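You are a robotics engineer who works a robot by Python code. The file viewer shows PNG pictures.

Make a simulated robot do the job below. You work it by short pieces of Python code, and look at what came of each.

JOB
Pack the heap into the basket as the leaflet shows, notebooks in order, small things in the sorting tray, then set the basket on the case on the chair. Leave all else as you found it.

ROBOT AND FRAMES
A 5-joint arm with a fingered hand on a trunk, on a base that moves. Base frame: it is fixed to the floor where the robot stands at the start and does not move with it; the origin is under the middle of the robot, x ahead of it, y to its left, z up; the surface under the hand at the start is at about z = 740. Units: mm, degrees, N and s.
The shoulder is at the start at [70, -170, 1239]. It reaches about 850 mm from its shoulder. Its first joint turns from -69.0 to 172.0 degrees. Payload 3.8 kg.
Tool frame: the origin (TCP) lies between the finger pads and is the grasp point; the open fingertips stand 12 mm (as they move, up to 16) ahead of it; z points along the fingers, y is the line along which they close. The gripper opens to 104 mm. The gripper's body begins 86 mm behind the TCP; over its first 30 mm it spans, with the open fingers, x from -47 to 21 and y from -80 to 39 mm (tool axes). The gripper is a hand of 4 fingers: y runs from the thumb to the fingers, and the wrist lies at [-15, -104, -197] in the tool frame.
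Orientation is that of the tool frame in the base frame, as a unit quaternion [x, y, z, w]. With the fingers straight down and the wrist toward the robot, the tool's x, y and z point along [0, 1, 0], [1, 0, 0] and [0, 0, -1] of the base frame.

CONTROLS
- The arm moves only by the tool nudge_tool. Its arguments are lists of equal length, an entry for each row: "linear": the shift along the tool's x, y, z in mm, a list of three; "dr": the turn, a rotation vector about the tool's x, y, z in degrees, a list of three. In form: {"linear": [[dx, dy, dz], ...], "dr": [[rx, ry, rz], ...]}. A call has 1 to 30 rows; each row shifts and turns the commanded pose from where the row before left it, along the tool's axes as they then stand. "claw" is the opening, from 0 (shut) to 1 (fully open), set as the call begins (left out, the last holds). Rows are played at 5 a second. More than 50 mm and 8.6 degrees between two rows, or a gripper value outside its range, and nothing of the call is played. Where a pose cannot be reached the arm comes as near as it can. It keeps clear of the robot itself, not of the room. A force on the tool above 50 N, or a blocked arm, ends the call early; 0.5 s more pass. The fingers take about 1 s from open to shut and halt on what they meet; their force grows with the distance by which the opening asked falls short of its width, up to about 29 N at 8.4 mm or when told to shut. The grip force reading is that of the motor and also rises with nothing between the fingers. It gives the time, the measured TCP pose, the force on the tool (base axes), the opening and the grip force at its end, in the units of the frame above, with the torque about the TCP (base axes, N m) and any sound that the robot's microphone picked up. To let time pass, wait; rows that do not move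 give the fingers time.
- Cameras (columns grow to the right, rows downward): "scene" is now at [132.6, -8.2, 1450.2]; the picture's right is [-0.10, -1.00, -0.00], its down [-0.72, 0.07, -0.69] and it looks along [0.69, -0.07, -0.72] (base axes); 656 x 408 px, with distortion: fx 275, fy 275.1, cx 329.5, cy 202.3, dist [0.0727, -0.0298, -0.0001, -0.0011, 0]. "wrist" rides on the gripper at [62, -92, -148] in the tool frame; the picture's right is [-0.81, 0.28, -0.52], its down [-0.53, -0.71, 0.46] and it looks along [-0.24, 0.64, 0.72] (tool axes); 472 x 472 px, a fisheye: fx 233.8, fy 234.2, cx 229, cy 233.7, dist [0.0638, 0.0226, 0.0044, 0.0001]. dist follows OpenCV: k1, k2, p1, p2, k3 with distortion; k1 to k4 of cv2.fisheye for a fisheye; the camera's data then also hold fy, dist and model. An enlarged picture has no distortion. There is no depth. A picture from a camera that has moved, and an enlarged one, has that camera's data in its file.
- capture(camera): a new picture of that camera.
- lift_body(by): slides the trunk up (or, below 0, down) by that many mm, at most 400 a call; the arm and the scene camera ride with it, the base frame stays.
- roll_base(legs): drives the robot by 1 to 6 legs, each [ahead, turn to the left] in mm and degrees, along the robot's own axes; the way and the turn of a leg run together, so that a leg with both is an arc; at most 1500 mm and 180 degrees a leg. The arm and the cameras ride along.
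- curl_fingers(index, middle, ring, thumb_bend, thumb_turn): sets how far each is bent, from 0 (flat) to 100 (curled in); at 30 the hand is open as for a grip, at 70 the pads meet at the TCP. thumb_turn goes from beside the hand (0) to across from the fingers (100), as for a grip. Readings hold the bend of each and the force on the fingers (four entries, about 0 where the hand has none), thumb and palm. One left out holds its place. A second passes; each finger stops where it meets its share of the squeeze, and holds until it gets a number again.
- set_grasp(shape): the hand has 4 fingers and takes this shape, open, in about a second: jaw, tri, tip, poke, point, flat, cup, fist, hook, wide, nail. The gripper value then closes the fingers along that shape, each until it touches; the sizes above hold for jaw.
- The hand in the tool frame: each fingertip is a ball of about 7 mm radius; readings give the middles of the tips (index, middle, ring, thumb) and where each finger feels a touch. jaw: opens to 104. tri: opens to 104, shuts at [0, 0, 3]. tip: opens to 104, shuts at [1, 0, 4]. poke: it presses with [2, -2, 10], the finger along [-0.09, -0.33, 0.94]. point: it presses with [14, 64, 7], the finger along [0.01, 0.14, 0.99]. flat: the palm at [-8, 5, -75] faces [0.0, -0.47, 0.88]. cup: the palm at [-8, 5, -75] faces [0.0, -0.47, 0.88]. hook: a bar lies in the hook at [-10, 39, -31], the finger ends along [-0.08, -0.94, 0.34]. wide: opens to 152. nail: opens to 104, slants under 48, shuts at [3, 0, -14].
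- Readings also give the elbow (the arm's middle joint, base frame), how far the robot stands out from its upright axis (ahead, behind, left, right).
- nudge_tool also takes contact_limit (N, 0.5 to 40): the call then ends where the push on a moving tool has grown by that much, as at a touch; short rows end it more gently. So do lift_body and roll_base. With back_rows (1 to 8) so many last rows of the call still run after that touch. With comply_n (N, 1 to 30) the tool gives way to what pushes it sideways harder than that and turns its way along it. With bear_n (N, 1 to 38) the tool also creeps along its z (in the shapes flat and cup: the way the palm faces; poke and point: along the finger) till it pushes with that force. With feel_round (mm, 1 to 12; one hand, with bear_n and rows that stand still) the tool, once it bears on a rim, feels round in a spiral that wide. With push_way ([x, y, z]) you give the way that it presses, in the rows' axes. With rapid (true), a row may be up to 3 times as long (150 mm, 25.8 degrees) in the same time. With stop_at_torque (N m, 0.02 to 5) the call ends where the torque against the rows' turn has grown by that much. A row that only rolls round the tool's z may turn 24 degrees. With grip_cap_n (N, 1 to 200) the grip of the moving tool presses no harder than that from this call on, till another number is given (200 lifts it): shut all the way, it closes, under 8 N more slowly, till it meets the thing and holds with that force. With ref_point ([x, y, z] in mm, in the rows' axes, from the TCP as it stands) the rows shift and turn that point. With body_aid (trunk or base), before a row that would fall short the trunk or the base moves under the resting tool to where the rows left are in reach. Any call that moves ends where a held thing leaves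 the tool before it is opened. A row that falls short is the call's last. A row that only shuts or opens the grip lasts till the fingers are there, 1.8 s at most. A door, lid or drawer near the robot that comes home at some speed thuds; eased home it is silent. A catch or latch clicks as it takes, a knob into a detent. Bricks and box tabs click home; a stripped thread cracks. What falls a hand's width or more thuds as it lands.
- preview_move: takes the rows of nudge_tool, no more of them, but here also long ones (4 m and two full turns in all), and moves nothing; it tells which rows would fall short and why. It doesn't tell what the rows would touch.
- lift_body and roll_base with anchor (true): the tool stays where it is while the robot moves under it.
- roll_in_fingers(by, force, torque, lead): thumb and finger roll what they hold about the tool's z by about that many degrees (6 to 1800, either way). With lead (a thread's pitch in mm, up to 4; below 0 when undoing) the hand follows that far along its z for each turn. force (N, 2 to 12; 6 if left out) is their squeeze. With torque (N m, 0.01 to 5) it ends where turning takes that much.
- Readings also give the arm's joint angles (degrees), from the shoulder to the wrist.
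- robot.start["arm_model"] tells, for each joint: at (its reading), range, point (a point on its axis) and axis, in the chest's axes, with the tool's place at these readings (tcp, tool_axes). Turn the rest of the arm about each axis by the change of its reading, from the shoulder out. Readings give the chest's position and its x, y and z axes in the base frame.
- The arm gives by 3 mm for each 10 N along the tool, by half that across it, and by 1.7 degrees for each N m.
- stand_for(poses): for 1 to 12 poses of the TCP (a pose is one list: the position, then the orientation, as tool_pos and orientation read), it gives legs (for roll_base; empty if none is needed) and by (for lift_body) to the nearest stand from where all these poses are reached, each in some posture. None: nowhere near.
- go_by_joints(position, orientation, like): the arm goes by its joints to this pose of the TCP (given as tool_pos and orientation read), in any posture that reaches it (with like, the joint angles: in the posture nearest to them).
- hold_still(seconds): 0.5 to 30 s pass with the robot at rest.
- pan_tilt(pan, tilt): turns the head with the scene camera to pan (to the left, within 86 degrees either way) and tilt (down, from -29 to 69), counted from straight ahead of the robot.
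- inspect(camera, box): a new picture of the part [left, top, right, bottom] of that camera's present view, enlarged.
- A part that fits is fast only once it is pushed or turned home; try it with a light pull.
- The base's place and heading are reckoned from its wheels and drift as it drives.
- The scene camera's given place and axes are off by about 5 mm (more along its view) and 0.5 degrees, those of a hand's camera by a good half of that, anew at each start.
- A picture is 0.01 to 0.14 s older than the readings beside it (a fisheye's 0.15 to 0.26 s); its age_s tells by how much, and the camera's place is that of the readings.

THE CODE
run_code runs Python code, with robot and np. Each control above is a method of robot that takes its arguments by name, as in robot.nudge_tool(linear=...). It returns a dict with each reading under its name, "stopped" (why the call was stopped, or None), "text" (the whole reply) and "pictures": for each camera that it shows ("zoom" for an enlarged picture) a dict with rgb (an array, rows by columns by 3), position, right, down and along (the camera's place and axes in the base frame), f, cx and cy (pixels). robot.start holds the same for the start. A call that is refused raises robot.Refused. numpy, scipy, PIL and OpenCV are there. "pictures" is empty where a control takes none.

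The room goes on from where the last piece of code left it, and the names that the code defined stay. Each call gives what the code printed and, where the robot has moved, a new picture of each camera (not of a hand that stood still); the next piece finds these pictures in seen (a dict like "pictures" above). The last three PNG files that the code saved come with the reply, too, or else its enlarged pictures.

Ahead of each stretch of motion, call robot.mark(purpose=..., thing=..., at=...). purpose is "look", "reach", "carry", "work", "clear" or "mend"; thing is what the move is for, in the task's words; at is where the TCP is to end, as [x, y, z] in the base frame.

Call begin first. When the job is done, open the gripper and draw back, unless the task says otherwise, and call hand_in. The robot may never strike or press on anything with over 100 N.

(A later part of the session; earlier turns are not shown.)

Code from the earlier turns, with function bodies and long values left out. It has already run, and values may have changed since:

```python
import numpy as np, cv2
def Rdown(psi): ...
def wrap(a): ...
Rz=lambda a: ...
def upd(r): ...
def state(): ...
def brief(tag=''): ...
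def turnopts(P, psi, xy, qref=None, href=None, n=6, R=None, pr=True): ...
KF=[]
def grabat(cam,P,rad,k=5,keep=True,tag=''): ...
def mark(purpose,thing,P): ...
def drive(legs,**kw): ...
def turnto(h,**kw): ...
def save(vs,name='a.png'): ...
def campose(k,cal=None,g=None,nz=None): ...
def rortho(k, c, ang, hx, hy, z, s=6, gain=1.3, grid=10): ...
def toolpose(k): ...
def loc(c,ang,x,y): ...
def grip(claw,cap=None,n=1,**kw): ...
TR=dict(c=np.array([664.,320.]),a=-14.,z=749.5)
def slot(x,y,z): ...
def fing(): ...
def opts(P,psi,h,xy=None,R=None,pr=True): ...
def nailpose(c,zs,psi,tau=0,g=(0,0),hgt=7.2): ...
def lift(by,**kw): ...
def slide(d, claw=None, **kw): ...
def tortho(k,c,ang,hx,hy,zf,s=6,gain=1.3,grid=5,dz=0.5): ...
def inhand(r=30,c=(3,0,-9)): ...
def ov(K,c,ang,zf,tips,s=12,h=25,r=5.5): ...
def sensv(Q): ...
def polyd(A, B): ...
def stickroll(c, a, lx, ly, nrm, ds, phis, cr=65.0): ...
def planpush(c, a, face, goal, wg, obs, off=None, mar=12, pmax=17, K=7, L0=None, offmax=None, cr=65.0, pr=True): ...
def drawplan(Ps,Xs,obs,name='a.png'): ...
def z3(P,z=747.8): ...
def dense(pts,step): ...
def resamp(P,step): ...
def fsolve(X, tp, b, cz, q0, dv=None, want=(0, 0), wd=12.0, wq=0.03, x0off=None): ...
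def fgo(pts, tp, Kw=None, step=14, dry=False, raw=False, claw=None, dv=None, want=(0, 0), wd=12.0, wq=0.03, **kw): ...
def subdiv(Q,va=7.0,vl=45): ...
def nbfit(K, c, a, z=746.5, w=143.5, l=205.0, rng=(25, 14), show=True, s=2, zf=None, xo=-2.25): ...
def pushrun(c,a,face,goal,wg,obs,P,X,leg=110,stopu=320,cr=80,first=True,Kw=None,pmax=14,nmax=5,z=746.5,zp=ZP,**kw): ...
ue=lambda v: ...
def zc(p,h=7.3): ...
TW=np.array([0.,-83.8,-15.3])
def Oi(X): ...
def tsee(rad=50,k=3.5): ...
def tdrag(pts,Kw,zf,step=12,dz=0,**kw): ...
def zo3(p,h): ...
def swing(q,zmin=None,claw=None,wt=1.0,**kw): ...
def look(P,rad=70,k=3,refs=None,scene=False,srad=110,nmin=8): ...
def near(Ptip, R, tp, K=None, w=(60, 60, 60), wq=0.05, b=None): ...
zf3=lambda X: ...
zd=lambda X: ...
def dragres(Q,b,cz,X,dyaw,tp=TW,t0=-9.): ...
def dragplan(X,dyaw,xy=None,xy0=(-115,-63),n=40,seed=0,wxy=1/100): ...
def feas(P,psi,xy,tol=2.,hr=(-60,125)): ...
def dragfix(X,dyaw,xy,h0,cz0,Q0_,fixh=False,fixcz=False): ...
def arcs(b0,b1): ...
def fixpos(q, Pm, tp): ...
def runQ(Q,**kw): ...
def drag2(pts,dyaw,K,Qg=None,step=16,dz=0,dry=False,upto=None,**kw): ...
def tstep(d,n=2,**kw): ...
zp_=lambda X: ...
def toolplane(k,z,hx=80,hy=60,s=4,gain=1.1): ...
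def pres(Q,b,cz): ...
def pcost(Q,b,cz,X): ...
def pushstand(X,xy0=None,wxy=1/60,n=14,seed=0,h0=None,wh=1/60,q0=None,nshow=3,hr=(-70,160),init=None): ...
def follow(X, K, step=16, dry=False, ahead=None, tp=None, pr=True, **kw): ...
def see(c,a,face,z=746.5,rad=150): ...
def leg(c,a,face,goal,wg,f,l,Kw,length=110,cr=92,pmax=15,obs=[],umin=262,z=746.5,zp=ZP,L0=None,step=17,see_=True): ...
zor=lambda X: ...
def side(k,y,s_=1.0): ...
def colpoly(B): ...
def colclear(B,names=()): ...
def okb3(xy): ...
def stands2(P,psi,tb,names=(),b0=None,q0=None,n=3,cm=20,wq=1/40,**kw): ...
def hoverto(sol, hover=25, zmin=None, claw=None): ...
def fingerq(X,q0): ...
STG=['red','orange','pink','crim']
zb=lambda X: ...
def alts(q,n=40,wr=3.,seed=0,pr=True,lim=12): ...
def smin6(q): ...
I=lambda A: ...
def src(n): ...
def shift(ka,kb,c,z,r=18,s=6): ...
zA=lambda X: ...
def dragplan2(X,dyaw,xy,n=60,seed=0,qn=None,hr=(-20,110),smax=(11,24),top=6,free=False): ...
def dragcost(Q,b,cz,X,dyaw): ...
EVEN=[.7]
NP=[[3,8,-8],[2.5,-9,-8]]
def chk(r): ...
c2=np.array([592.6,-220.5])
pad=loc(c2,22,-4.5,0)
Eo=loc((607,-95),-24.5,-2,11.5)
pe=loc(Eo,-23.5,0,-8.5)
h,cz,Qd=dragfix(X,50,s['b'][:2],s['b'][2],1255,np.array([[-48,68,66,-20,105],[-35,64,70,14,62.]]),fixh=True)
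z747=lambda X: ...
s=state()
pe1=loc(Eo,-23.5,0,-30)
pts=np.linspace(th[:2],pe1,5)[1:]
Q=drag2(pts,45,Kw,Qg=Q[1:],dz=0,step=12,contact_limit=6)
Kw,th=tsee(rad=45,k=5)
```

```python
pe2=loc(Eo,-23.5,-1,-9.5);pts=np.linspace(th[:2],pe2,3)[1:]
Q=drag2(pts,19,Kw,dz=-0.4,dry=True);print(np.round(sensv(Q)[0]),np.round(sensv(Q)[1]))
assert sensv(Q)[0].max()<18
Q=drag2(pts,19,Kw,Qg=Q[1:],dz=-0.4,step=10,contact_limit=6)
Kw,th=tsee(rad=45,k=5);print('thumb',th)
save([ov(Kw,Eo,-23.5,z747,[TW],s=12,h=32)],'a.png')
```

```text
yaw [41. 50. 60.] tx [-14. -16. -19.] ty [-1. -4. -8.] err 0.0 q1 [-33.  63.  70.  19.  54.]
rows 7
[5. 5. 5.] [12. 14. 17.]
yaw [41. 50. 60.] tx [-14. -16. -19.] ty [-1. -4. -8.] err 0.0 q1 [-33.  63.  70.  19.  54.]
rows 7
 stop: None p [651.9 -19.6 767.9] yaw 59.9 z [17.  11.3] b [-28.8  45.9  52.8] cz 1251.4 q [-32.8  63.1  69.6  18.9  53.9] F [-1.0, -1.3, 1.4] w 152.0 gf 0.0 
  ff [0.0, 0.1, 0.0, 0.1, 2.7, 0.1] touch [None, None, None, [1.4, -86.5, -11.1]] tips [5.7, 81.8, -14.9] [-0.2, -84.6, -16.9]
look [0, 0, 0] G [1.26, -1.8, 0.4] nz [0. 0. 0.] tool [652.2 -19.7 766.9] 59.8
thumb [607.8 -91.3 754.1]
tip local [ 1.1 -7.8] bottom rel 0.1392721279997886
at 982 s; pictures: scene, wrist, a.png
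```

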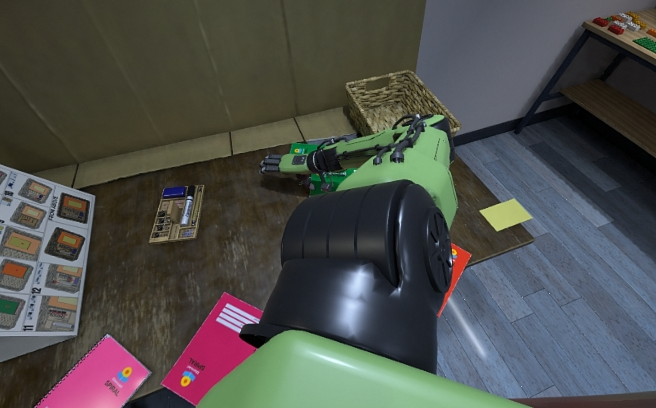

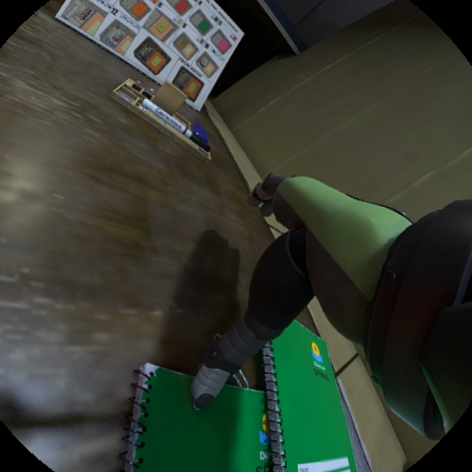

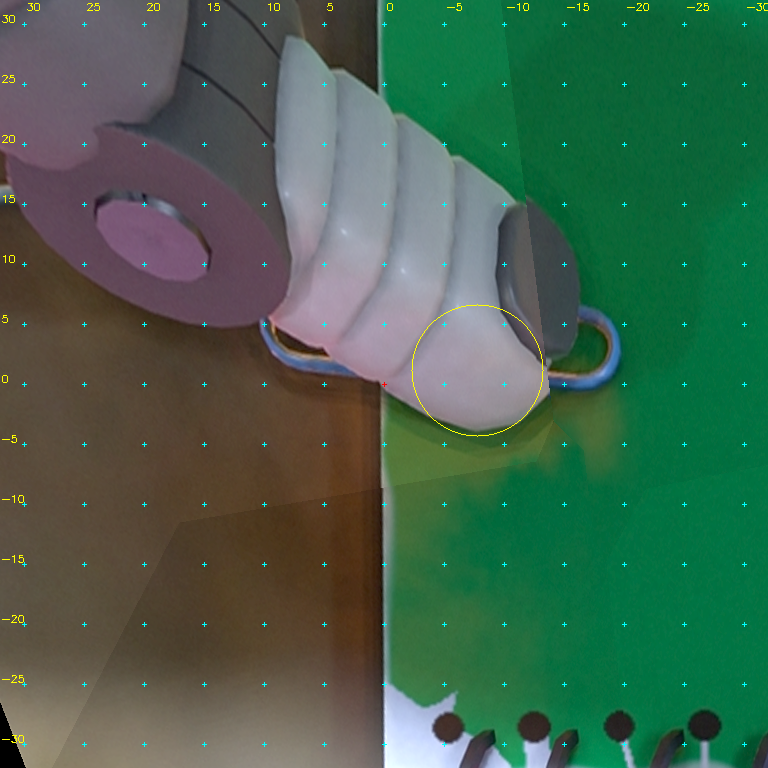

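```python
chk(tstep(Rz(-23.5)@[0,1.1,0],n=2,contact_limit=6))
Kw,th=tsee(rad=45,k=5);v0=ov(Kw,Eo,-23.5,z747,[TW],s=12,h=28)
Pp,Rp=nailpose(loc(Eo,-23.5,4.5,6.3),747-3.7,-27,0,hgt=9.5);o=opts(Pp,-27,state()['b'][2],R=Rp)[0]
mark('reach','small paper clip',Pp)
chk(lift(20));Kw=look(np.r_[Eo,747],rad=40,k=5)
save([v0,tortho(Kw,Eo,-23.5,28,28,z747,s=12)],'a.png')
```

```text
look [0, 0, 0] G [1.26, -1.8, 0.4] nz [0. 0. 0.] tool [652.2 -19.8 766.8] 59.8
tip local [ 1.1 -7.8] bottom rel 0.03866270511002767
  h53 [ -7  37  53 -42  86] cz1386 mg51 s12/30 cl139
look [0, 0, 0] G [1.26, -1.8, 0.4] nz [0. 0. 0.] tool [652.1 -19.2 785. ] 59.7
at 990 s; pictures: scene, wrist, a.png
```

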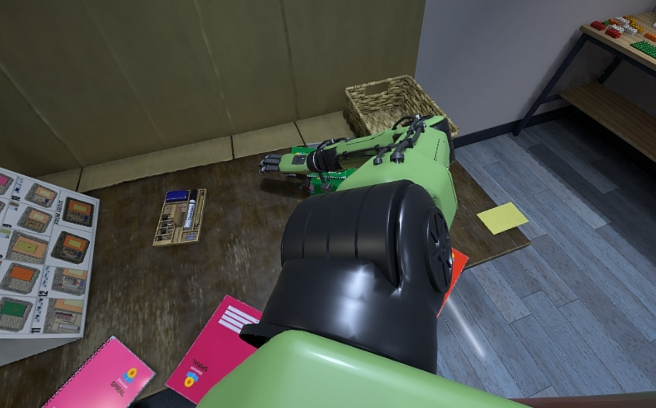

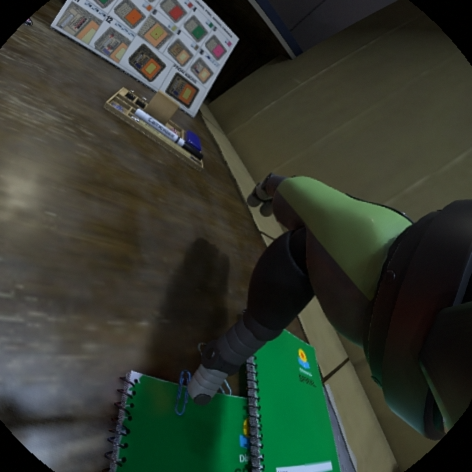

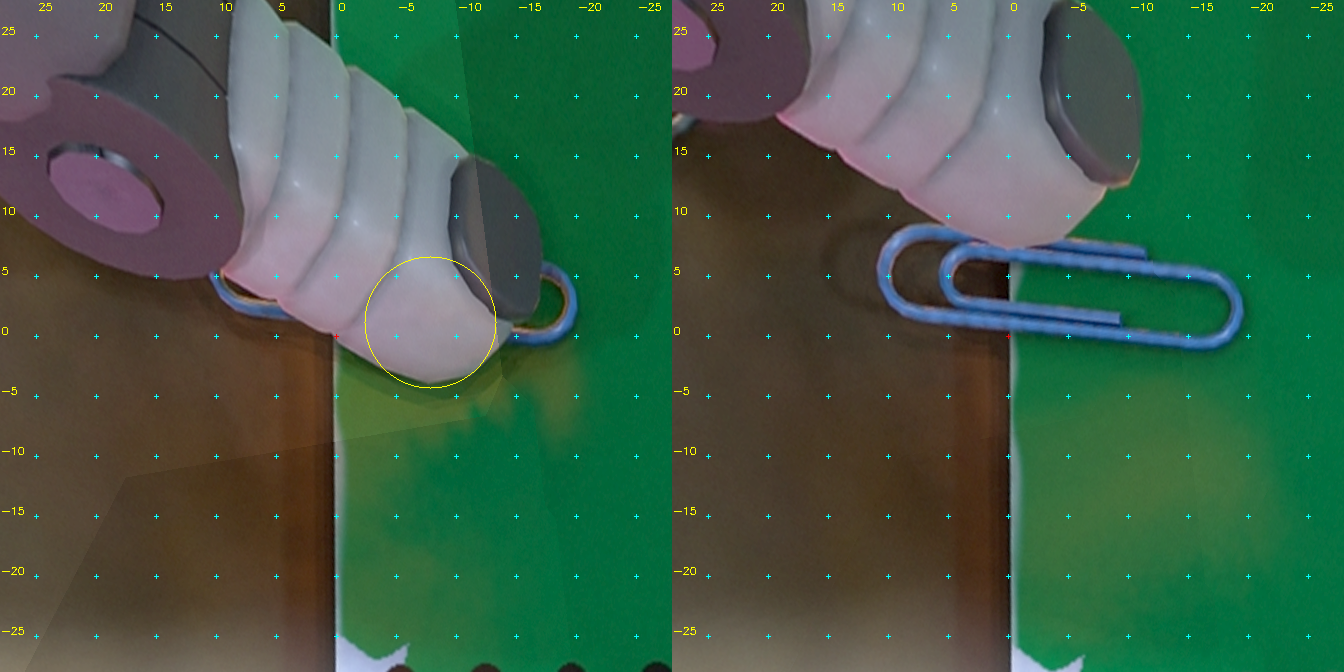

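```python
cP=loc(Eo,-23.5,5.2,5.5)
Pp,Rp=nailpose(cP,747-3.7,-26,0,hgt=9.5);o=opts(Pp,-26,state()['b'][2],R=Rp)[0]
chk(lift(o['cz']+30-state()['cz']))
upd(robot.set_grasp(shape='nail'));HELD=[]
chk(swing(o['q'],zmin=769,claw=0.15));brief();fing()
Kw=look(np.r_[cP,747],rad=40,k=5)
save([ov(Kw,cP,-23.5,z747,NP,s=14,h=28,r=1)],'a.png')
```

```text
h53 [ -8  37  53 -40  86] cz1388 mg51 s13/31 cl139
rows 13 z 770..936 tilt max 21 clear (33, 'desk', 11)
 stop: None p [613.4 -83.1 770.5] yaw -25.9 z [-0.1  0.1] b [-27.9  45.5  52.8] cz 1419.7 q [ -7.6  37.1  53.5 -40.6  85.6] F [-0.8, 0.7, 0.3] w 16.2 gf 0.0 
  ff [0.0, 0.0, 0.0, 0.0, 0.1, 0.0] touch None tips [3.4, 16.2, -13.8] [2.7, -15.5, -14.6]
look [0, 0, 0] G [1.26, -1.8, 0.4] nz [0. 0. 0.] tool [614.8 -82.2 769.4] -26.0
tip local [6.8 0.5] bottom rel 23.374053254928867
tip local [-10.2   0.7] bottom rel 23.421473007292207
at 996 s; pictures: scene, wrist, a.png
```

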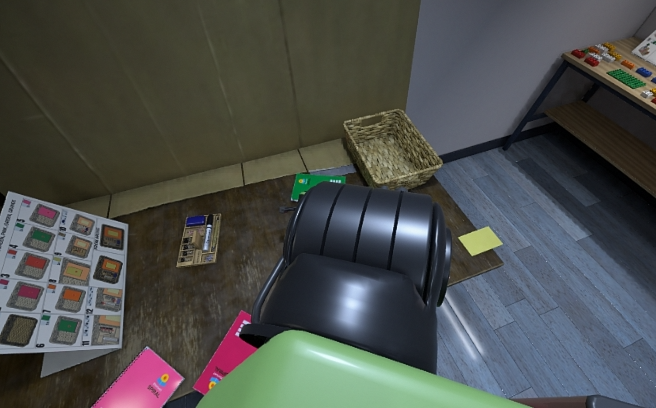

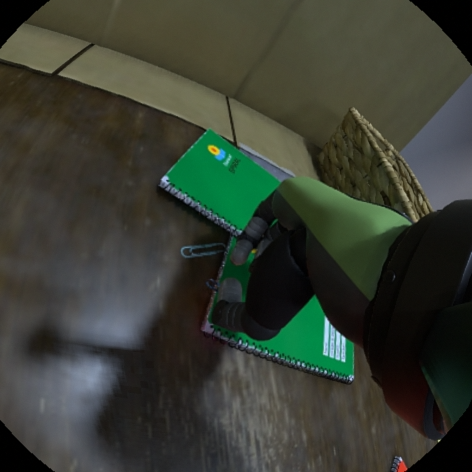

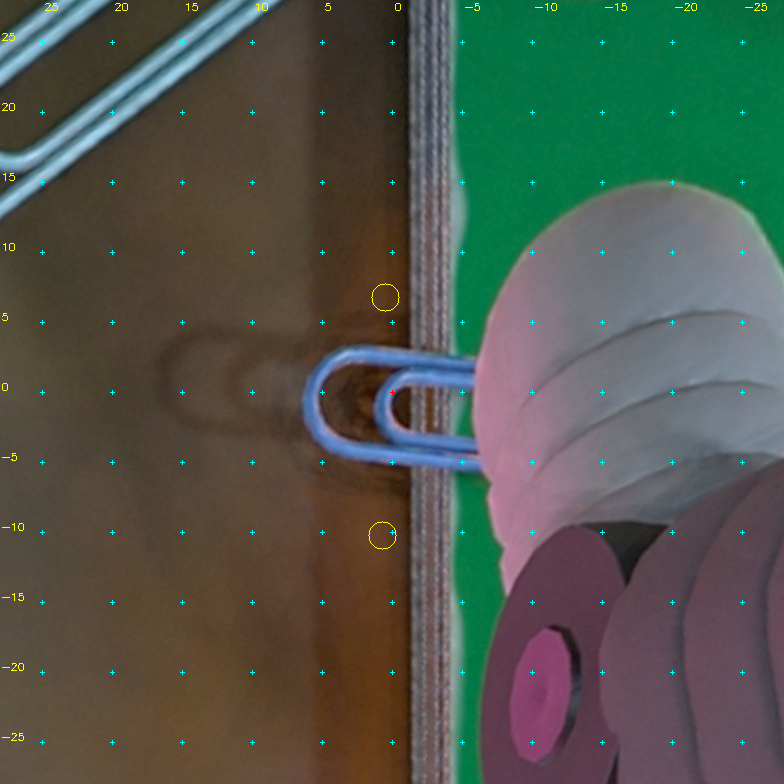

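```python
chk(lift(745.5-770));brief()
Kw=look(np.r_[cP,747],rad=40,k=5)
save([ov(Kw,cP,-23.5,z747,NP,s=14,h=28,r=1)],'a.png')
```

```text
stop: None p [615.5 -83.2 746.1] yaw -25.8 z [0. 0.] b [-28.7  45.7  52.8] cz 1393.8 q [ -7.8  37.2  53.7 -40.7  85.6] F [0.3, -0.6, -0.3] w 16.2 gf 0.2 
look [0, 0, 0] G [1.26, -1.8, 0.4] nz [0. 0. 0.] tool [614.9 -83.7 745.8] -25.9
tip local [ 7.5 -0.9] bottom rel -0.16641991156780023
tip local [-9.5 -0.7] bottom rel -0.1473976023812611
at 997 s; pictures: scene, wrist, a.png
```

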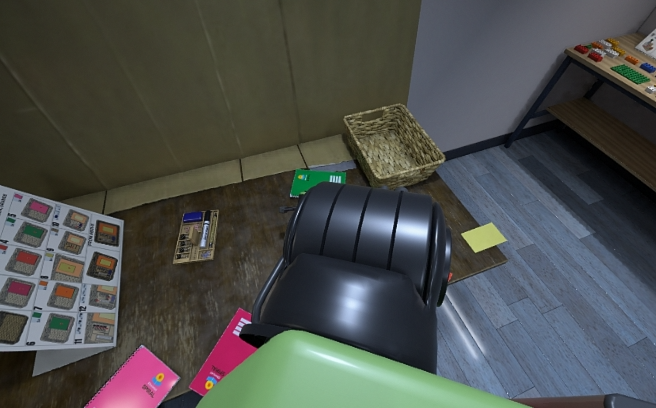

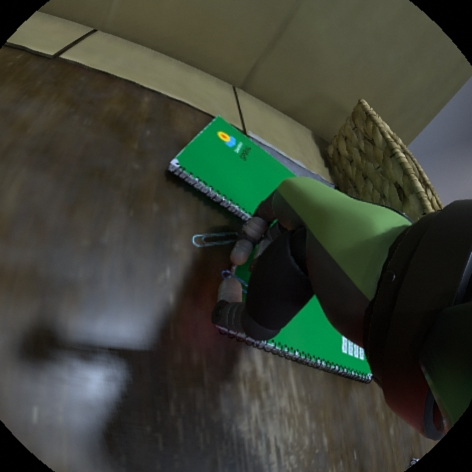

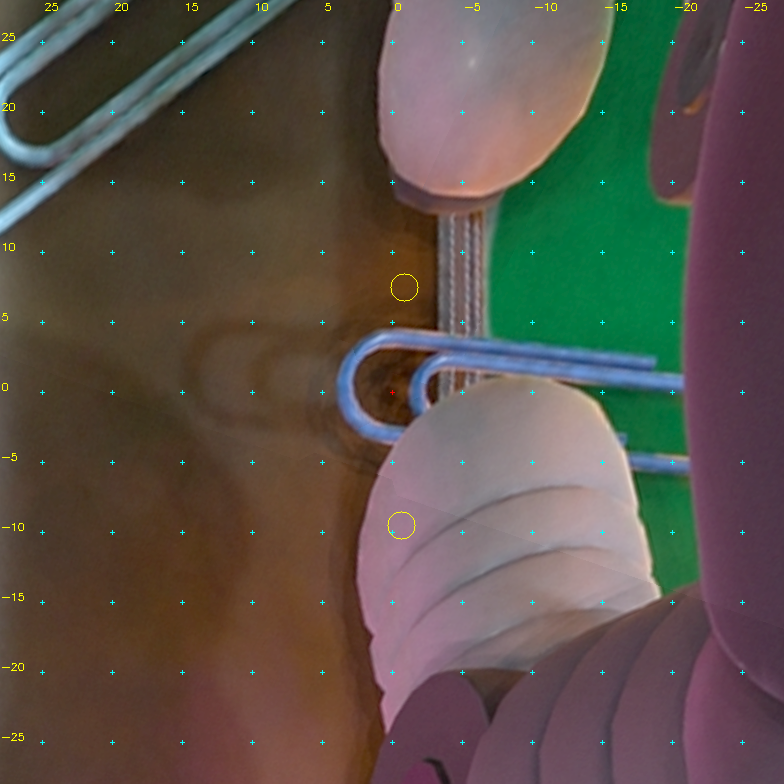

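```python
chk(slide(Rz(-23.5)@[1.3,-0.8,0]+[0,0,-1.5],minrows=2));brief()
Kw=look(np.r_[cP,747],rad=40,k=5);z=(toolpose(Kw)[0][2]+state()['p'][2])/2
lift(739.2-z,contact_limit=2.2);brief();fing()
Kw=look(np.r_[cP,747],rad=40,k=5)
save([ov(Kw,cP,-23.5,z747,NP,s=14,h=28,r=1)],'a.png')
```

```text
slide err [-0. -0.  0.] lean [0. 0. 0.]
rows 2 z 743..745 tilt max 0 clear (6, 'desk', 12)
 stop: None p [615.6 -84.5 744.9] yaw -25.8 z [-0.1  0.1] b [-28.3  45.6  52.8] cz 1393.8 q [ -7.5  37.2  52.9 -40.1  85.4] F [0.5, 0.1, 0.3] w 16.2 gf 0.0 
look [0, 0, 0] G [1.26, -1.8, 0.4] nz [0. 0. 0.] tool [615.3 -84.7 744.4] -25.8
 stop: the force on the tool changed by as much as was asked; the commanded pose is now the measured one p [615.9 -84.9 738.8] yaw -25.8 z [0. 0.] b [-28.8  46.2  52.8] cz 1387.6 q [ -7.7  37.3  53.3 -40.4  85.6] F [-0.4, 0.3, 0.3] w 16.2 gf 0.0 
  ff [0.5, 0.1, 0.0, 0.1, 0.2, 0.0] touch [[-0.3, 18.6, -7.8], None, None, None] tips [2.3, 14.6, -13.5] [2.7, -15.5, -14.6]
look [0, 0, 0] G [1.26, -1.8, 0.4] nz [0. 0. 0.] tool [616.  -84.6 740.7] -25.8
tip local [ 8.8 -1.3] bottom rel -5.325231225194443
tip local [-8.2 -1.1] bottom rel -5.334524161847185
at 1000 s; pictures: scene, wrist, a.png
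```

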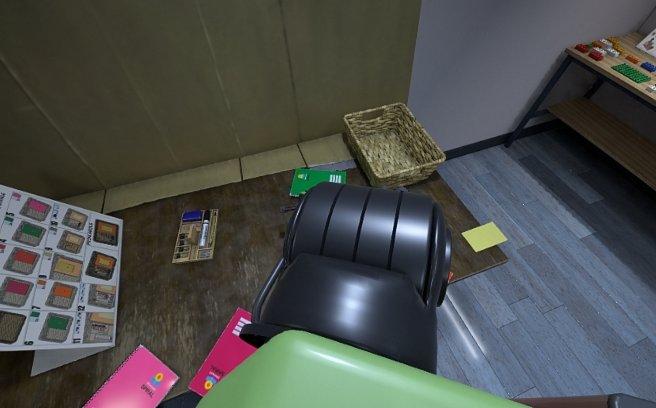

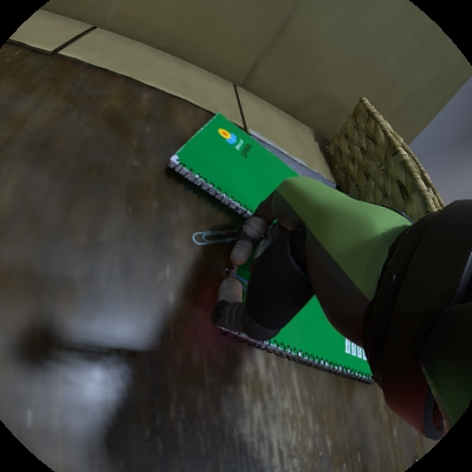

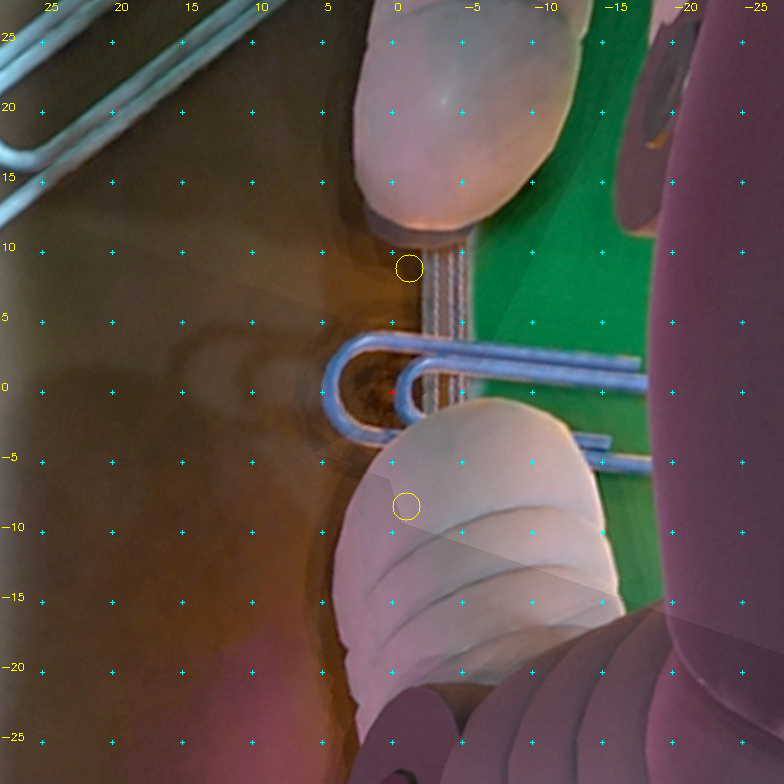

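```python
grip(0,cap=2,n=7);brief();fing()
Kw=look(np.r_[cP,747],rad=40,k=5)
save([ov(Kw,cP,-23.5,z747,NP,s=14,h=28,r=1)],'a.png')
```

```text
stop: None p [615.2 -84.4 739.1] yaw -25.9 z [0. 0.] b [-28.9  46.1  52.8] cz 1387.6 q [ -7.8  37.3  53.5 -40.5  85.6] F [0.0, -0.7, 1.3] w 3.8 gf 1.8 
  ff [2.0, 0.1, 0.0, 0.0, 1.7, 0.0] touch [[-1.4, 3.2, -8.4], None, None, [-2.5, -6.6, -7.9]] tips [4.6, 7.2, -13.9] [1.8, -11.5, -15.2]
look [0, 0, 0] G [1.26, -1.8, 0.4] nz [0. 0. 0.] tool [615.5 -84.5 740.6] -25.9
tip local [ 8.3 -1.4] bottom rel -5.380848583683246
tip local [-8.7 -1.2] bottom rel -5.381882507667456
at 1001 s; pictures: scene, wrist, a.png
```

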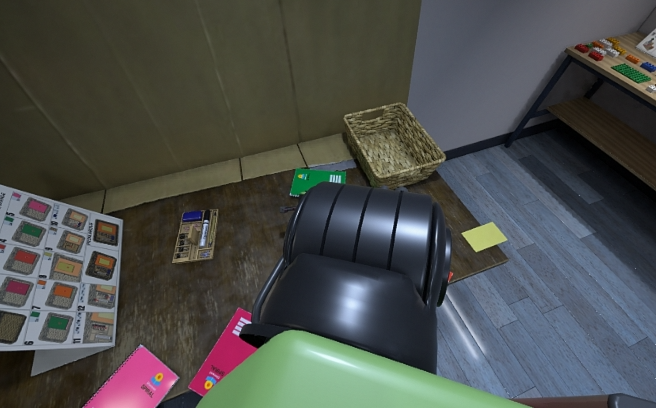

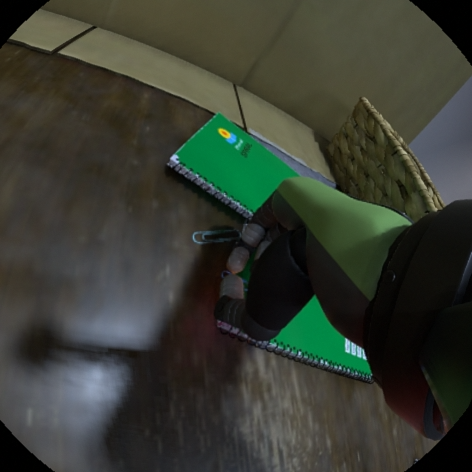

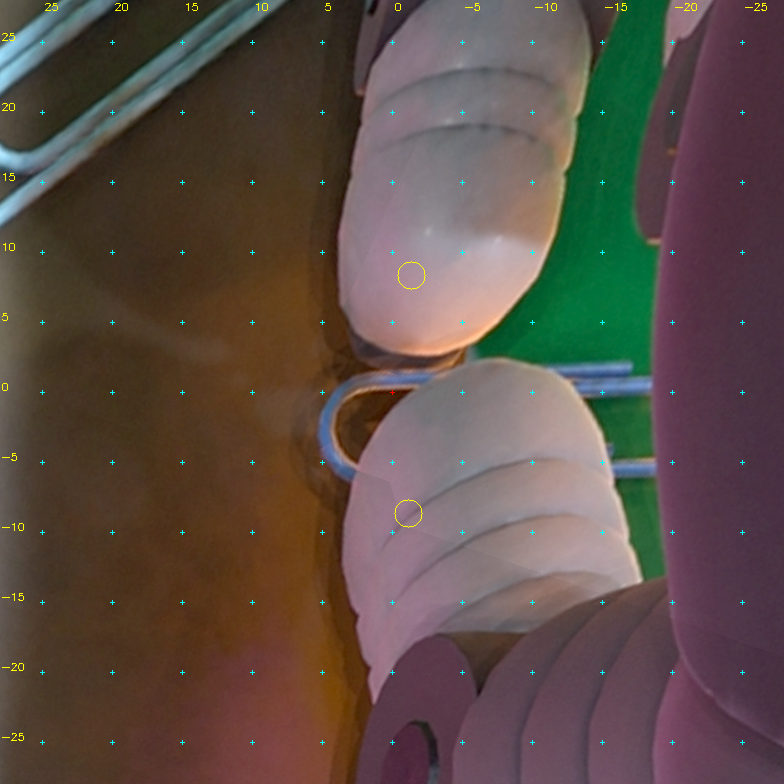

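```python
CLs=np.array([-6,-2.5,-8.]);Rt_=Rdown(-14);tg=slot(-71,-41.5,755);Pt_=tg-Rt_@CLs
for h in (74,78,82,86): opts(Pt_,-14,h,R=Rt_)
mark('carry','small paper clip',Pt_)
chk(lift(30));brief();fing()
save([inhand(25,(0,-3,-10)),cv2.resize(toolplane(look(np.r_[cP,775],rad=35,k=5),-8,30,30,s=7.5),(450,450))],'a.png')
```

```text
h74 [  4  37  81 -83  86] cz1255 mg32 s6/31 cl147
  h78 [  1  37  71 -73  91] cz1305 mg42 s7/27 cl147
  h82 [  0  37  62 -65  95] cz1346 mg50 s8/25 cl147
  h86 [  0  37  51 -57  98] cz1380 mg49 s10/23 cl147
 stop: None p [615.6 -85.1 770.3] yaw -25.9 z [-0.1  0.1] b [-27.7  44.9  52.8] cz 1422.6 q [ -7.3  37.1  52.4 -39.8  85.3] F [0.2, 0.9, 0.4] w 3.7 gf 2.5 
  ff [1.4, 0.0, 0.1, 0.1, 1.6, 0.1] touch [[-0.6, 0.6, -8.4], None, None, [-1.8, -6.2, -7.9]] tips [4.6, 7.2, -13.9] [1.8, -11.5, -15.2]
look [0, 0, 0] G [1.26, -1.8, 0.4] nz [0. 0. 0.] tool [616.1 -84.5 770. ] -25.8
at 1002 s; pictures: scene, wrist, a.png
```

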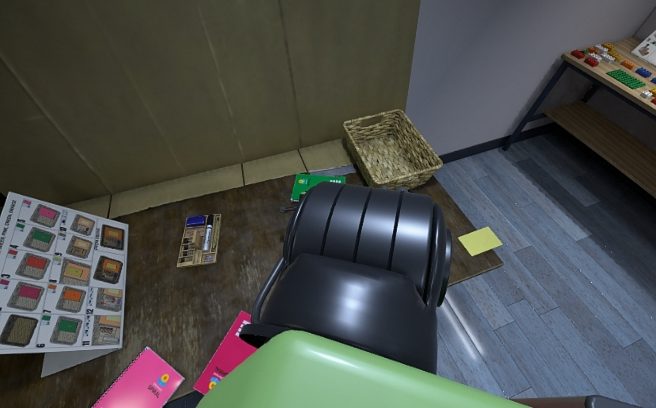

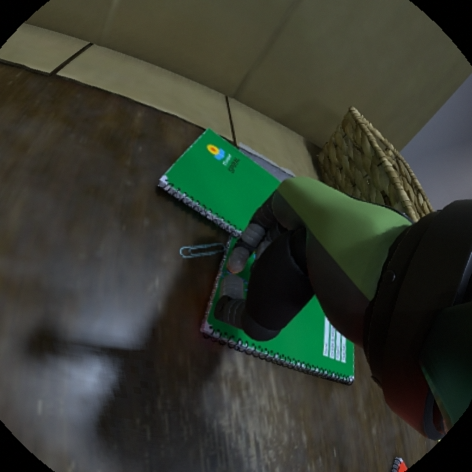

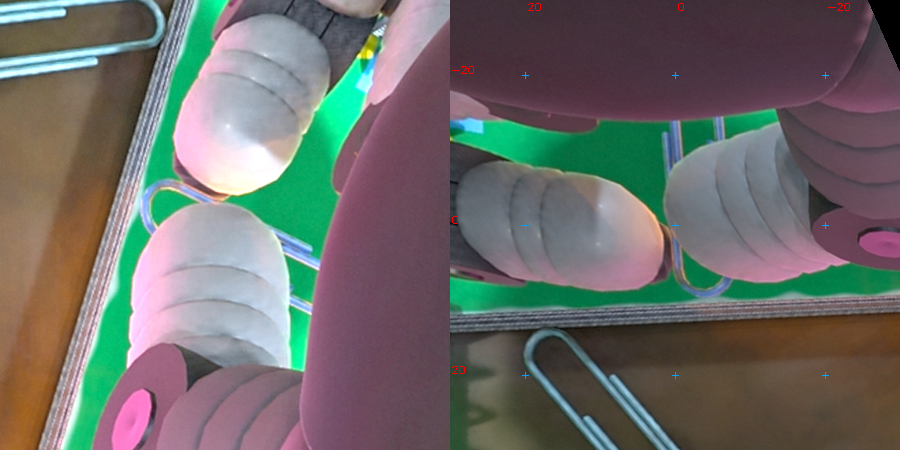

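```python
o=opts(Pt_,-14,85,R=Rt_)[0]
chk(swing(o['q'],zmin=768,vl=22,va=4));fing()
chk(turnto(84.0));brief();fing()
Kw,Ks=look(tg,rad=55,k=4.5,scene=True,srad=520,nmin=25);pt,Rt=toolpose(Kw);print('clip',Rz(-TR['a'])@(pt+Rt@CLs-np.r_[TR['c'],0]))
save([rortho(Kw,tg[:2],TR['a'],45,45,749.5,s=6,grid=5),cv2.resize(inhand(25,(0,-3,-10))['rgb'],(540,540))],'a.png')
```

```text
h85 [ -1  37  54 -59  98] cz1371 mg52 s9/23 cl147
rows 7 z 771..799 tilt max 0 clear (34, 'desk', 12)
  ff [1.5, 0.0, 0.0, 0.1, 1.4, 0.0] touch [[-1.6, 0.9, -7.5], None, None, [-1.9, -6.9, -7.6]] tips [4.6, 7.2, -13.9] [1.8, -11.5, -15.2]
 stop: None p [587.3 293.2 797.9] yaw -14.6 z [-0.2 -0. ] b [-27.7  45.6  84.4] cz 1421.2 q [ -0.7  36.6  54.8 -59.7  97.6] F [-0.1, 0.3, 0.7] w 4.0 gf 2.4 
  ff [1.4, 0.0, 0.0, 0.0, 1.4, 0.0] touch [[-1.4, 1.5, -8.0], None, None, [-0.2, -7.2, -7.8]] tips [4.6, 7.2, -13.9] [1.8, -11.5, -15.2]
look [0, 382, 1, 346, 0, 211] G [1.19, -0.94, 0.02] nz [ 0.1 -0.2  0.1] tool [589.9 291.5 798.4] -14.9
clip [-66.4 -49.  806.4]
at 1006 s; pictures: scene, wrist, a.png
```

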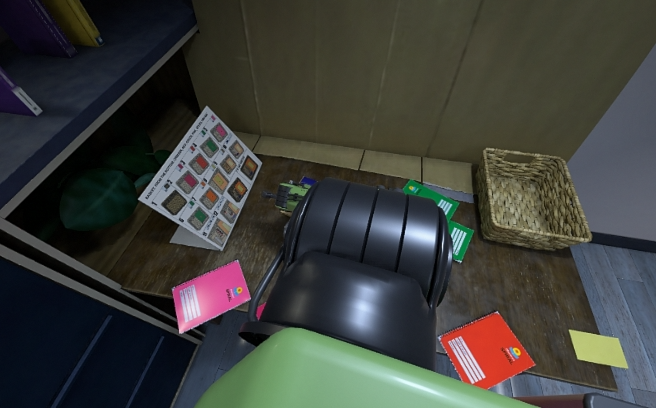

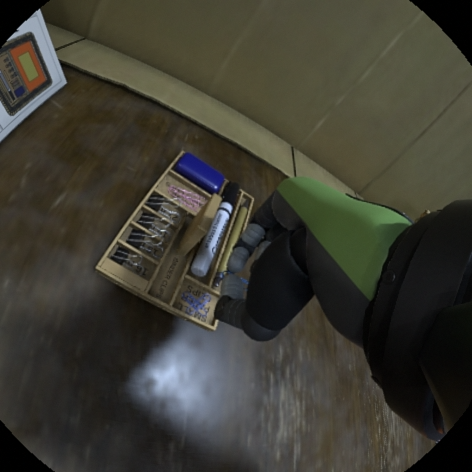

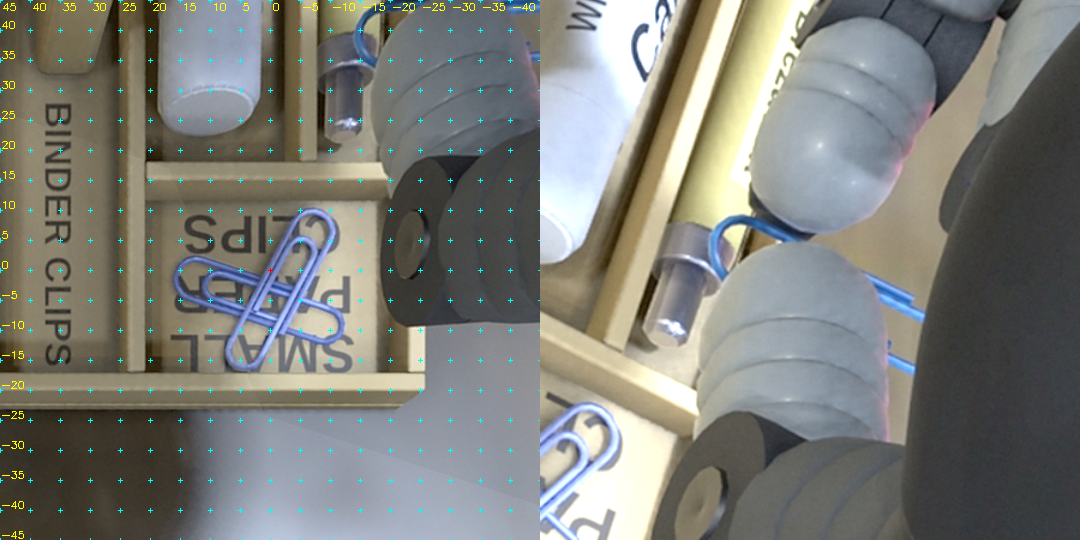

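```python
chk(slide(Rz(TR['a'])@[-5.6,6.8,0],minrows=3));fing()
s=state();chk(lift(755-(s['p'][2]+8)));brief();fing()
Kw=look(tg,rad=45,k=5);pt,Rt=toolpose(Kw);print('clip',Rz(-TR['a'])@(pt+Rt@CLs-np.r_[tg[:2],0]))
save([rortho(Kw,tg[:2],TR['a'],40,40,750.5,s=8,grid=5)],'a.png')
```

```text
slide err [-0. -0.  0.] lean [ 0.5 -0.1  0. ]
rows 3 z 798..798 tilt max 1 clear (10, 'fin', 12)
  ff [1.4, 0.0, 0.0, 0.0, 1.5, 0.0] touch [[0.5, 1.2, -7.9], None, None, [-0.4, -7.1, -8.4]] tips [4.6, 7.2, -13.9] [1.8, -11.5, -15.2]
 stop: None p [586.5 297.9 747.3] yaw -14.9 z [-0.4  0.1] b [-28.7  46.7  84. ] cz 1370.1 q [  0.   36.2  55.  -60.3  97.2] F [-0.2, 0.2, 1.1] w 4.0 gf 2.4 
  ff [1.5, 0.0, 0.0, 0.0, 1.5, 0.0] touch [[-0.3, 1.3, -8.1], None, None, [-0.5, -6.1, -8.0]] tips [4.6, 7.2, -13.9] [1.8, -11.5, -15.2]
look [0, 0, 0] G [1.19, -0.94, 0.02] nz [0. 0. 0.] tool [586.7 298.7 747.1] -15.0
clip [ -0.2  -1.2 755.2]
at 1008 s; pictures: scene, wrist, a.png
```

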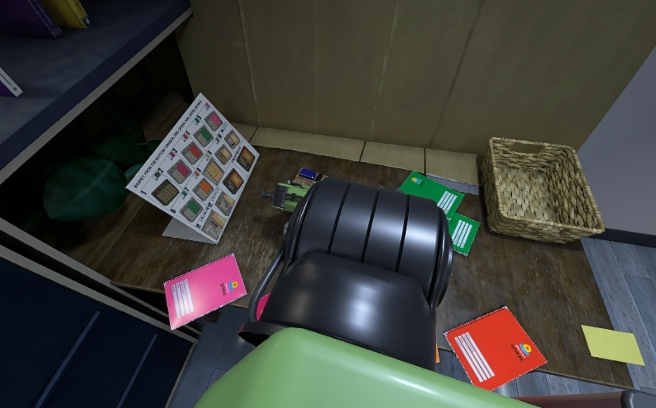

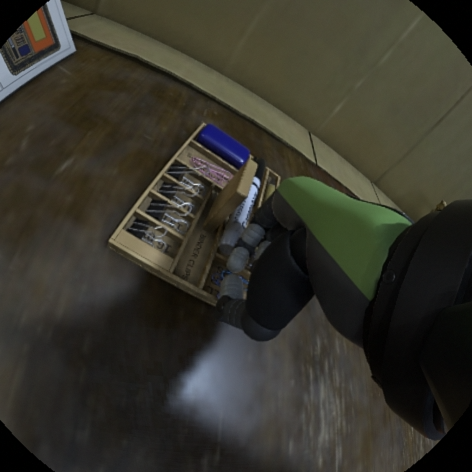

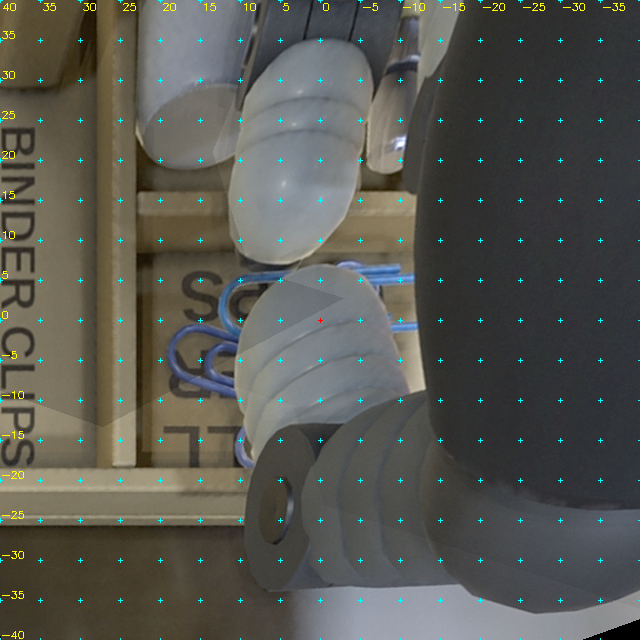

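```python
lift(-3);mark('clear','small paper clip',state()['p']+[0,0,80])
grip(0.115,n=3);brief();fing()
chk(lift(82));brief()
Kw=look(tg,rad=55,k=5)
Ks=grabat('scene',[400,50,740],260,5.5)
save([rortho(Kw,tg[:2],TR['a'],40,40,749.5,s=8,grid=5)],'a.png')
```

```text
stop: None p [585.7 296.5 746.1] yaw -14.9 z [-0.2  0.1] b [-27.8  47.3  84. ] cz 1368.0 q [ -0.3  36.4  55.7 -60.8  97.4] F [-0.8, -0.1, -0.4] w 10.9 gf 0.0 
  ff [0.5, 0.1, 0.0, 0.0, 0.1, 0.1] touch [[5.0, 21.9, -10.4], None, None, None] tips [2.5, 11.2, -14.4] [1.6, -13.9, -15.7]
 stop: None p [586.9 298.1 827. ] yaw -14.9 z [-0.2  0.1] b [-27.6  47.2  84. ] cz 1449.0 q [ -0.1  36.3  55.3 -60.5  97.2] F [0.2, 0.0, 0.6] w 13.4 gf 0.0 
look [0, 0, 0] G [1.19, -0.94, 0.02] nz [0. 0. 0.] tool [586.9 296.9 827.9] -14.8
at 1012 s; pictures: scene, wrist, a.png
```

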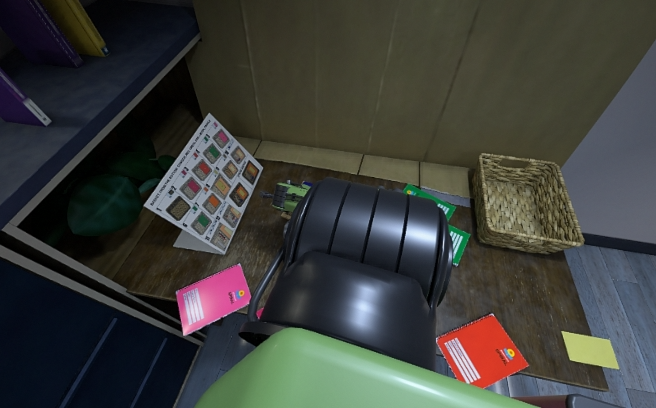

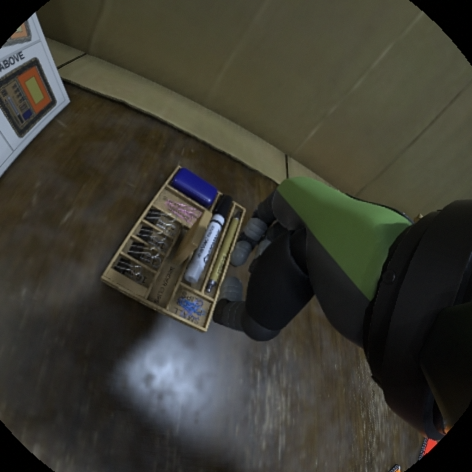

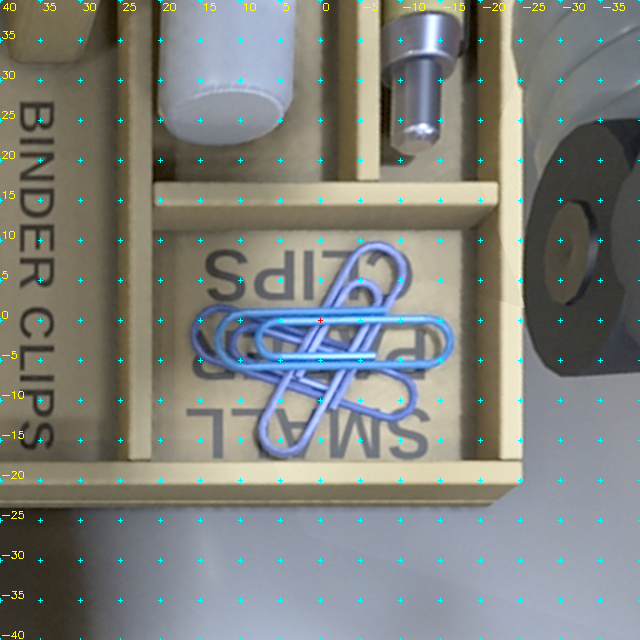

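```python
K6=KF[max(k['i'] for k in (KF.values() if isinstance(KF,dict) else KF) if k['cam']=='wrist' and abs(campose(k)[0][2]-918)<6 and campose(k)[0][1]<60 and campose(k)[0][1]>-40)]
save([rortho(KF[212],(647,-78),103,40,40,740.3,s=8,grid=5)],'a.png')
HELD=[[0,-84,-15,10],[0,80,-15,14],[-25,80,-15,14]]
way=np.array([(649,-86),(580,-25),(490,30),(400,70),(320,95),(270,98),(233,99)],float)
X=np.c_[way,np.full(len(way),746.6)];EVEN[0]=.08
res=dragplan2(X,85,np.array([-70.,-30]),n=40,hr=(30,130),top=5,free=True)
for x in res: print(np.round(x[:3]),colclear(np.array([x[:3]]),STG))
print('pinch');Pp,Rp=nailpose((215,99),739.5-3.7,90,0,hgt=9.5)
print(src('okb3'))
```

```text
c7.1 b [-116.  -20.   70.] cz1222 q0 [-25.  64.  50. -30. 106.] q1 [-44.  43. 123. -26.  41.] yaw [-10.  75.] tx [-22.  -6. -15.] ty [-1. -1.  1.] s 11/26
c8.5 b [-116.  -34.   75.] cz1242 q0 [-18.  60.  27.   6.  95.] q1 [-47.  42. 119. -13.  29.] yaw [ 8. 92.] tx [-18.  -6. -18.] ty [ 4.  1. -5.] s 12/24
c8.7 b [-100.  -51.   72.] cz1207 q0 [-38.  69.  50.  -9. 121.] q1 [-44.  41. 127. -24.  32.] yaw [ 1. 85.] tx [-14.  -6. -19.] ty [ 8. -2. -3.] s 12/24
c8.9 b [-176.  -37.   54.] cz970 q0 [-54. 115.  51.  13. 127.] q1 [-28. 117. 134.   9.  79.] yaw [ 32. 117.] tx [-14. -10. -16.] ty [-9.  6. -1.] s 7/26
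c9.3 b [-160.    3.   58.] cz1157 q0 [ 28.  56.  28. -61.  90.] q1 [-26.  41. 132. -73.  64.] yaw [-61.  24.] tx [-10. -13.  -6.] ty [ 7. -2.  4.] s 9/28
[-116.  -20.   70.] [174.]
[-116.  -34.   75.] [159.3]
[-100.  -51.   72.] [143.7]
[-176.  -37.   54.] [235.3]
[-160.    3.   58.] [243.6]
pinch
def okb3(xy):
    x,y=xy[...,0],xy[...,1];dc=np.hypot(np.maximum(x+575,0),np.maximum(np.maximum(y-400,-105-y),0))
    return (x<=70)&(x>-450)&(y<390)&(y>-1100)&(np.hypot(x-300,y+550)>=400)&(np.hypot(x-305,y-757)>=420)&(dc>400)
at 1012 s; pictures: a.png
```

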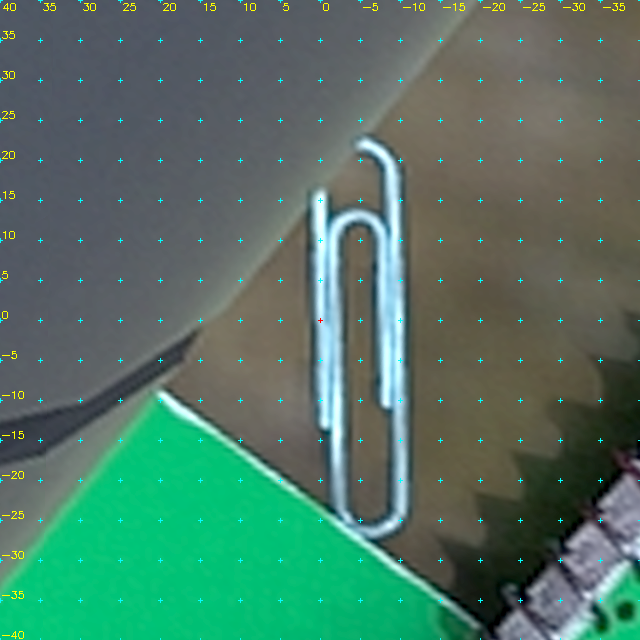

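```python
c6=loc((647,-78),103,-2.5,-5.3);pad6=loc(c6,104,-7,0);print(c6,pad6)
way[0]=pad6;X=np.c_[way,np.full(len(way),746.6)]
for xy_ in ([-116,-34],[-100,-51],[-85,-70]):
    print(xy_);turnopts(Pp,90,np.array(xy_,float),n=3)
    r_=dragplan2(X,85,np.array(xy_,float),n=14,hr=(55,100),top=2)
    if xy_==[-100,-51]: res=r_
```

```text
[652.7 -79.2] [654.4 -86. ]
[-116, -34]
  c1.0 h92 [-51.  29.  91.  -3.  31.] cz1372 mg15 [ 9. 36.] (132, 'desk', 7)
  c1.3 h93 [-49.  28.  86.  -0.  30.] cz1389 mg17 [10. 40.] (132, 'desk', 7)
  c1.4 h87 [-55.  36. 104. -11.  34.] cz1323 mg11 [ 5. 25.] (132, 'desk', 7)
c7.0 b [-116.  -34.   72.] cz1226 q0 [-23.  63.  47. -28. 105.] q1 [-44.  44. 122. -24.  42.] yaw [-8. 76.] tx [-22.  -6. -15.] ty [-2. -1.  2.] s 11/26
c8.8 b [-116.  -34.   75.] cz1238 q0 [-17.  60.  26.   6.  94.] q1 [-47.  43. 119. -13.  29.] yaw [ 9. 93.] tx [-19.  -6. -19.] ty [ 3.  1. -4.] s 12/24
[-100, -51]
  c1.2 h92 [-51.  28.  94.  -7.  30.] cz1366 mg15 [10. 42.] (132, 'desk', 7)
  c1.6 h87 [-55.  36. 110. -17.  34.] cz1305 mg11 [ 6. 26.] (132, 'desk', 7)
  c1.6 h93 [-49.  27.  91.  -5.  29.] cz1379 mg17 [11. 45.] (132, 'desk', 7)
c9.2 b [-100.  -51.   72.] cz1207 q0 [-35.  68.  48.  -7. 119.] q1 [-44.  41. 127. -24.  31.] yaw [ 1. 85.] tx [-15.  -6. -19.] ty [ 9. -2. -3.] s 12/24
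c9.2 b [-100.  -51.   78.] cz1252 q0 [-22.  59.  27.   5.  97.] q1 [-46.  38. 118. -12.  25.] yaw [10. 94.] tx [-16.  -6. -20.] ty [ 3.  1. -5.] s 12/25
[-85, -70]
  c1.3 h92 [-51.  29. 101. -13.  30.] cz1347 mg15 [10. 45.] (132, 'desk', 7)
  c1.9 h86 [-56.  39. 119. -25.  36.] cz1269 mg10 [ 7. 23.] (132, 'desk', 7)
  c2.3 h81 [-58.  50. 131. -34.  43.] cz1211 mg8 [ 6. 15.] (132, 'desk', 7)
c10.7 b [-85. -70.  82.] cz1267 q0 [-24.  57.  25.   7.  97.] q1 [-47.  36. 114.  -7.  23.] yaw [14. 98.] tx [-14.  -6. -21.] ty [ 0.  2. -4.] s 11/27
c11.8 b [-85. -70.  79.] cz1247 q0 [-31.  62.  38.   1. 107.] q1 [-46.  36. 118. -11.  25.] yaw [10. 94.] tx [-13.  -6. -22.] ty [ 4.  1. -3.] s 11/26
at 1012 s; pictures: none, as the robot has not moved
```

```python
def legs3(b0,b1,rev=None):
    d=np.array(b1[:2])-b0[:2];L=np.hypot(*d);a=np.degrees(np.arctan2(d[1],d[0]));best=None
    for sg,aa in((1,a),(-1,a+180)):
        t1=wrap(aa-b0[2]);t2=wrap(b1[2]-aa);c=abs(t1)+abs(t2)
        if rev is not None and (sg<0)!=rev: continue
        if best is None or c<best[0]: best=(c,[[0,t1],[sg*L,0],[0,t2]])
    print('legs',np.round(best[1],1).tolist());return [l for l in best[1] if abs(l[0])>2 or abs(l[1])>.4]
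b1=np.array([-114,-34,72.])
h,cz,Qd=dragfix(X,85,b1[:2],72,1226,np.array([[-23,63,47,-28,105],[-44,44,122,-24,42.]]),fixh=True);print(np.round(Qd),np.round(sensv(Qd)[0]),np.round(sensv(Qd)[1]))
mark('reach','large paper clip',np.r_[pad6+[80,-10],770])
upd(robot.set_grasp(shape='wide'))
chk(swing(Qd[0],zmin=825));brief()
chk(drive(legs3(state()['b'],b1)));brief()
Kw,Ks=look(np.r_[c6,740],rad=70,k=3,scene=True,srad=520,nmin=25);brief()
```

```text
c5.2 h72.0 cz1260 q0 [ -9.  57.  30. -21.  96.] q1 [-39.  34. 117. -29.  33.] yaw [-13.   8.  25.  44.  58.  65.  71.] tx [-19. -14.  -9.  -7.  -9. -10. -12.] ty [ 1.  0. -0.  0.  1.  0. -1.] err 0.0
[[ -9.  57.  30. -21.  96.]
 [-29.  61.  61. -24. 100.]
 [-36.  62.  82. -29.  93.]
 [-37.  57.  97. -30.  76.]
 [-36.  48. 107. -30.  57.]
 [-38.  40. 113. -31.  45.]
 [-39.  34. 117. -29.  33.]] [16. 39. 40. 17. 13. 16. 17.] [ 24. 118. 120.  59.  57.  75.  86.]
rows 9 z 828..949 tilt max 19 clear (38, 'fin', 12)
 stop: None p [818.4 152.5 948.6] yaw -1.7 z [18.4  0.5] b [-27.7  47.1  84. ] cz 1449.0 q [ -8.9  56.5  30.  -20.5  95.5] F [-0.3, 0.6, 0.2] w 152.2 gf 0.1 
legs [[0.0, -40.8], [-118.4, 0.0], [0.0, 28.8]]
 stop: None p [ 728.8 -131.9  947.6] yaw -15.4 z [18.1 -4. ] b [-119.9  -32.5   70.2] cz 1449.9 q [ -8.4  56.5  29.4 -20.3  95.1] F [0.2, -1.4, 0.6] w 152.2 gf 0.1 
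look [0, 403, 0, 653, 0, 422] G [1.78, -4.75, 0.39] nz [-0.2 -2.2  0.5] tool [ 730.  -133.   947.9] -15.0
 stop: None p [ 730.2 -131.   947.6] yaw -15.1 z [18.2 -3.8] b [-119.1  -37.1   70.6] cz 1449.9 q [ -8.4  56.5  29.4 -20.3  95.1] F [0.2, -1.4, 0.6] w 152.2 gf 0.1
at 1020 s; pictures: scene, wrist, 2666_zoom.png, 2667_zoom.png, 2668_zoom.png
```

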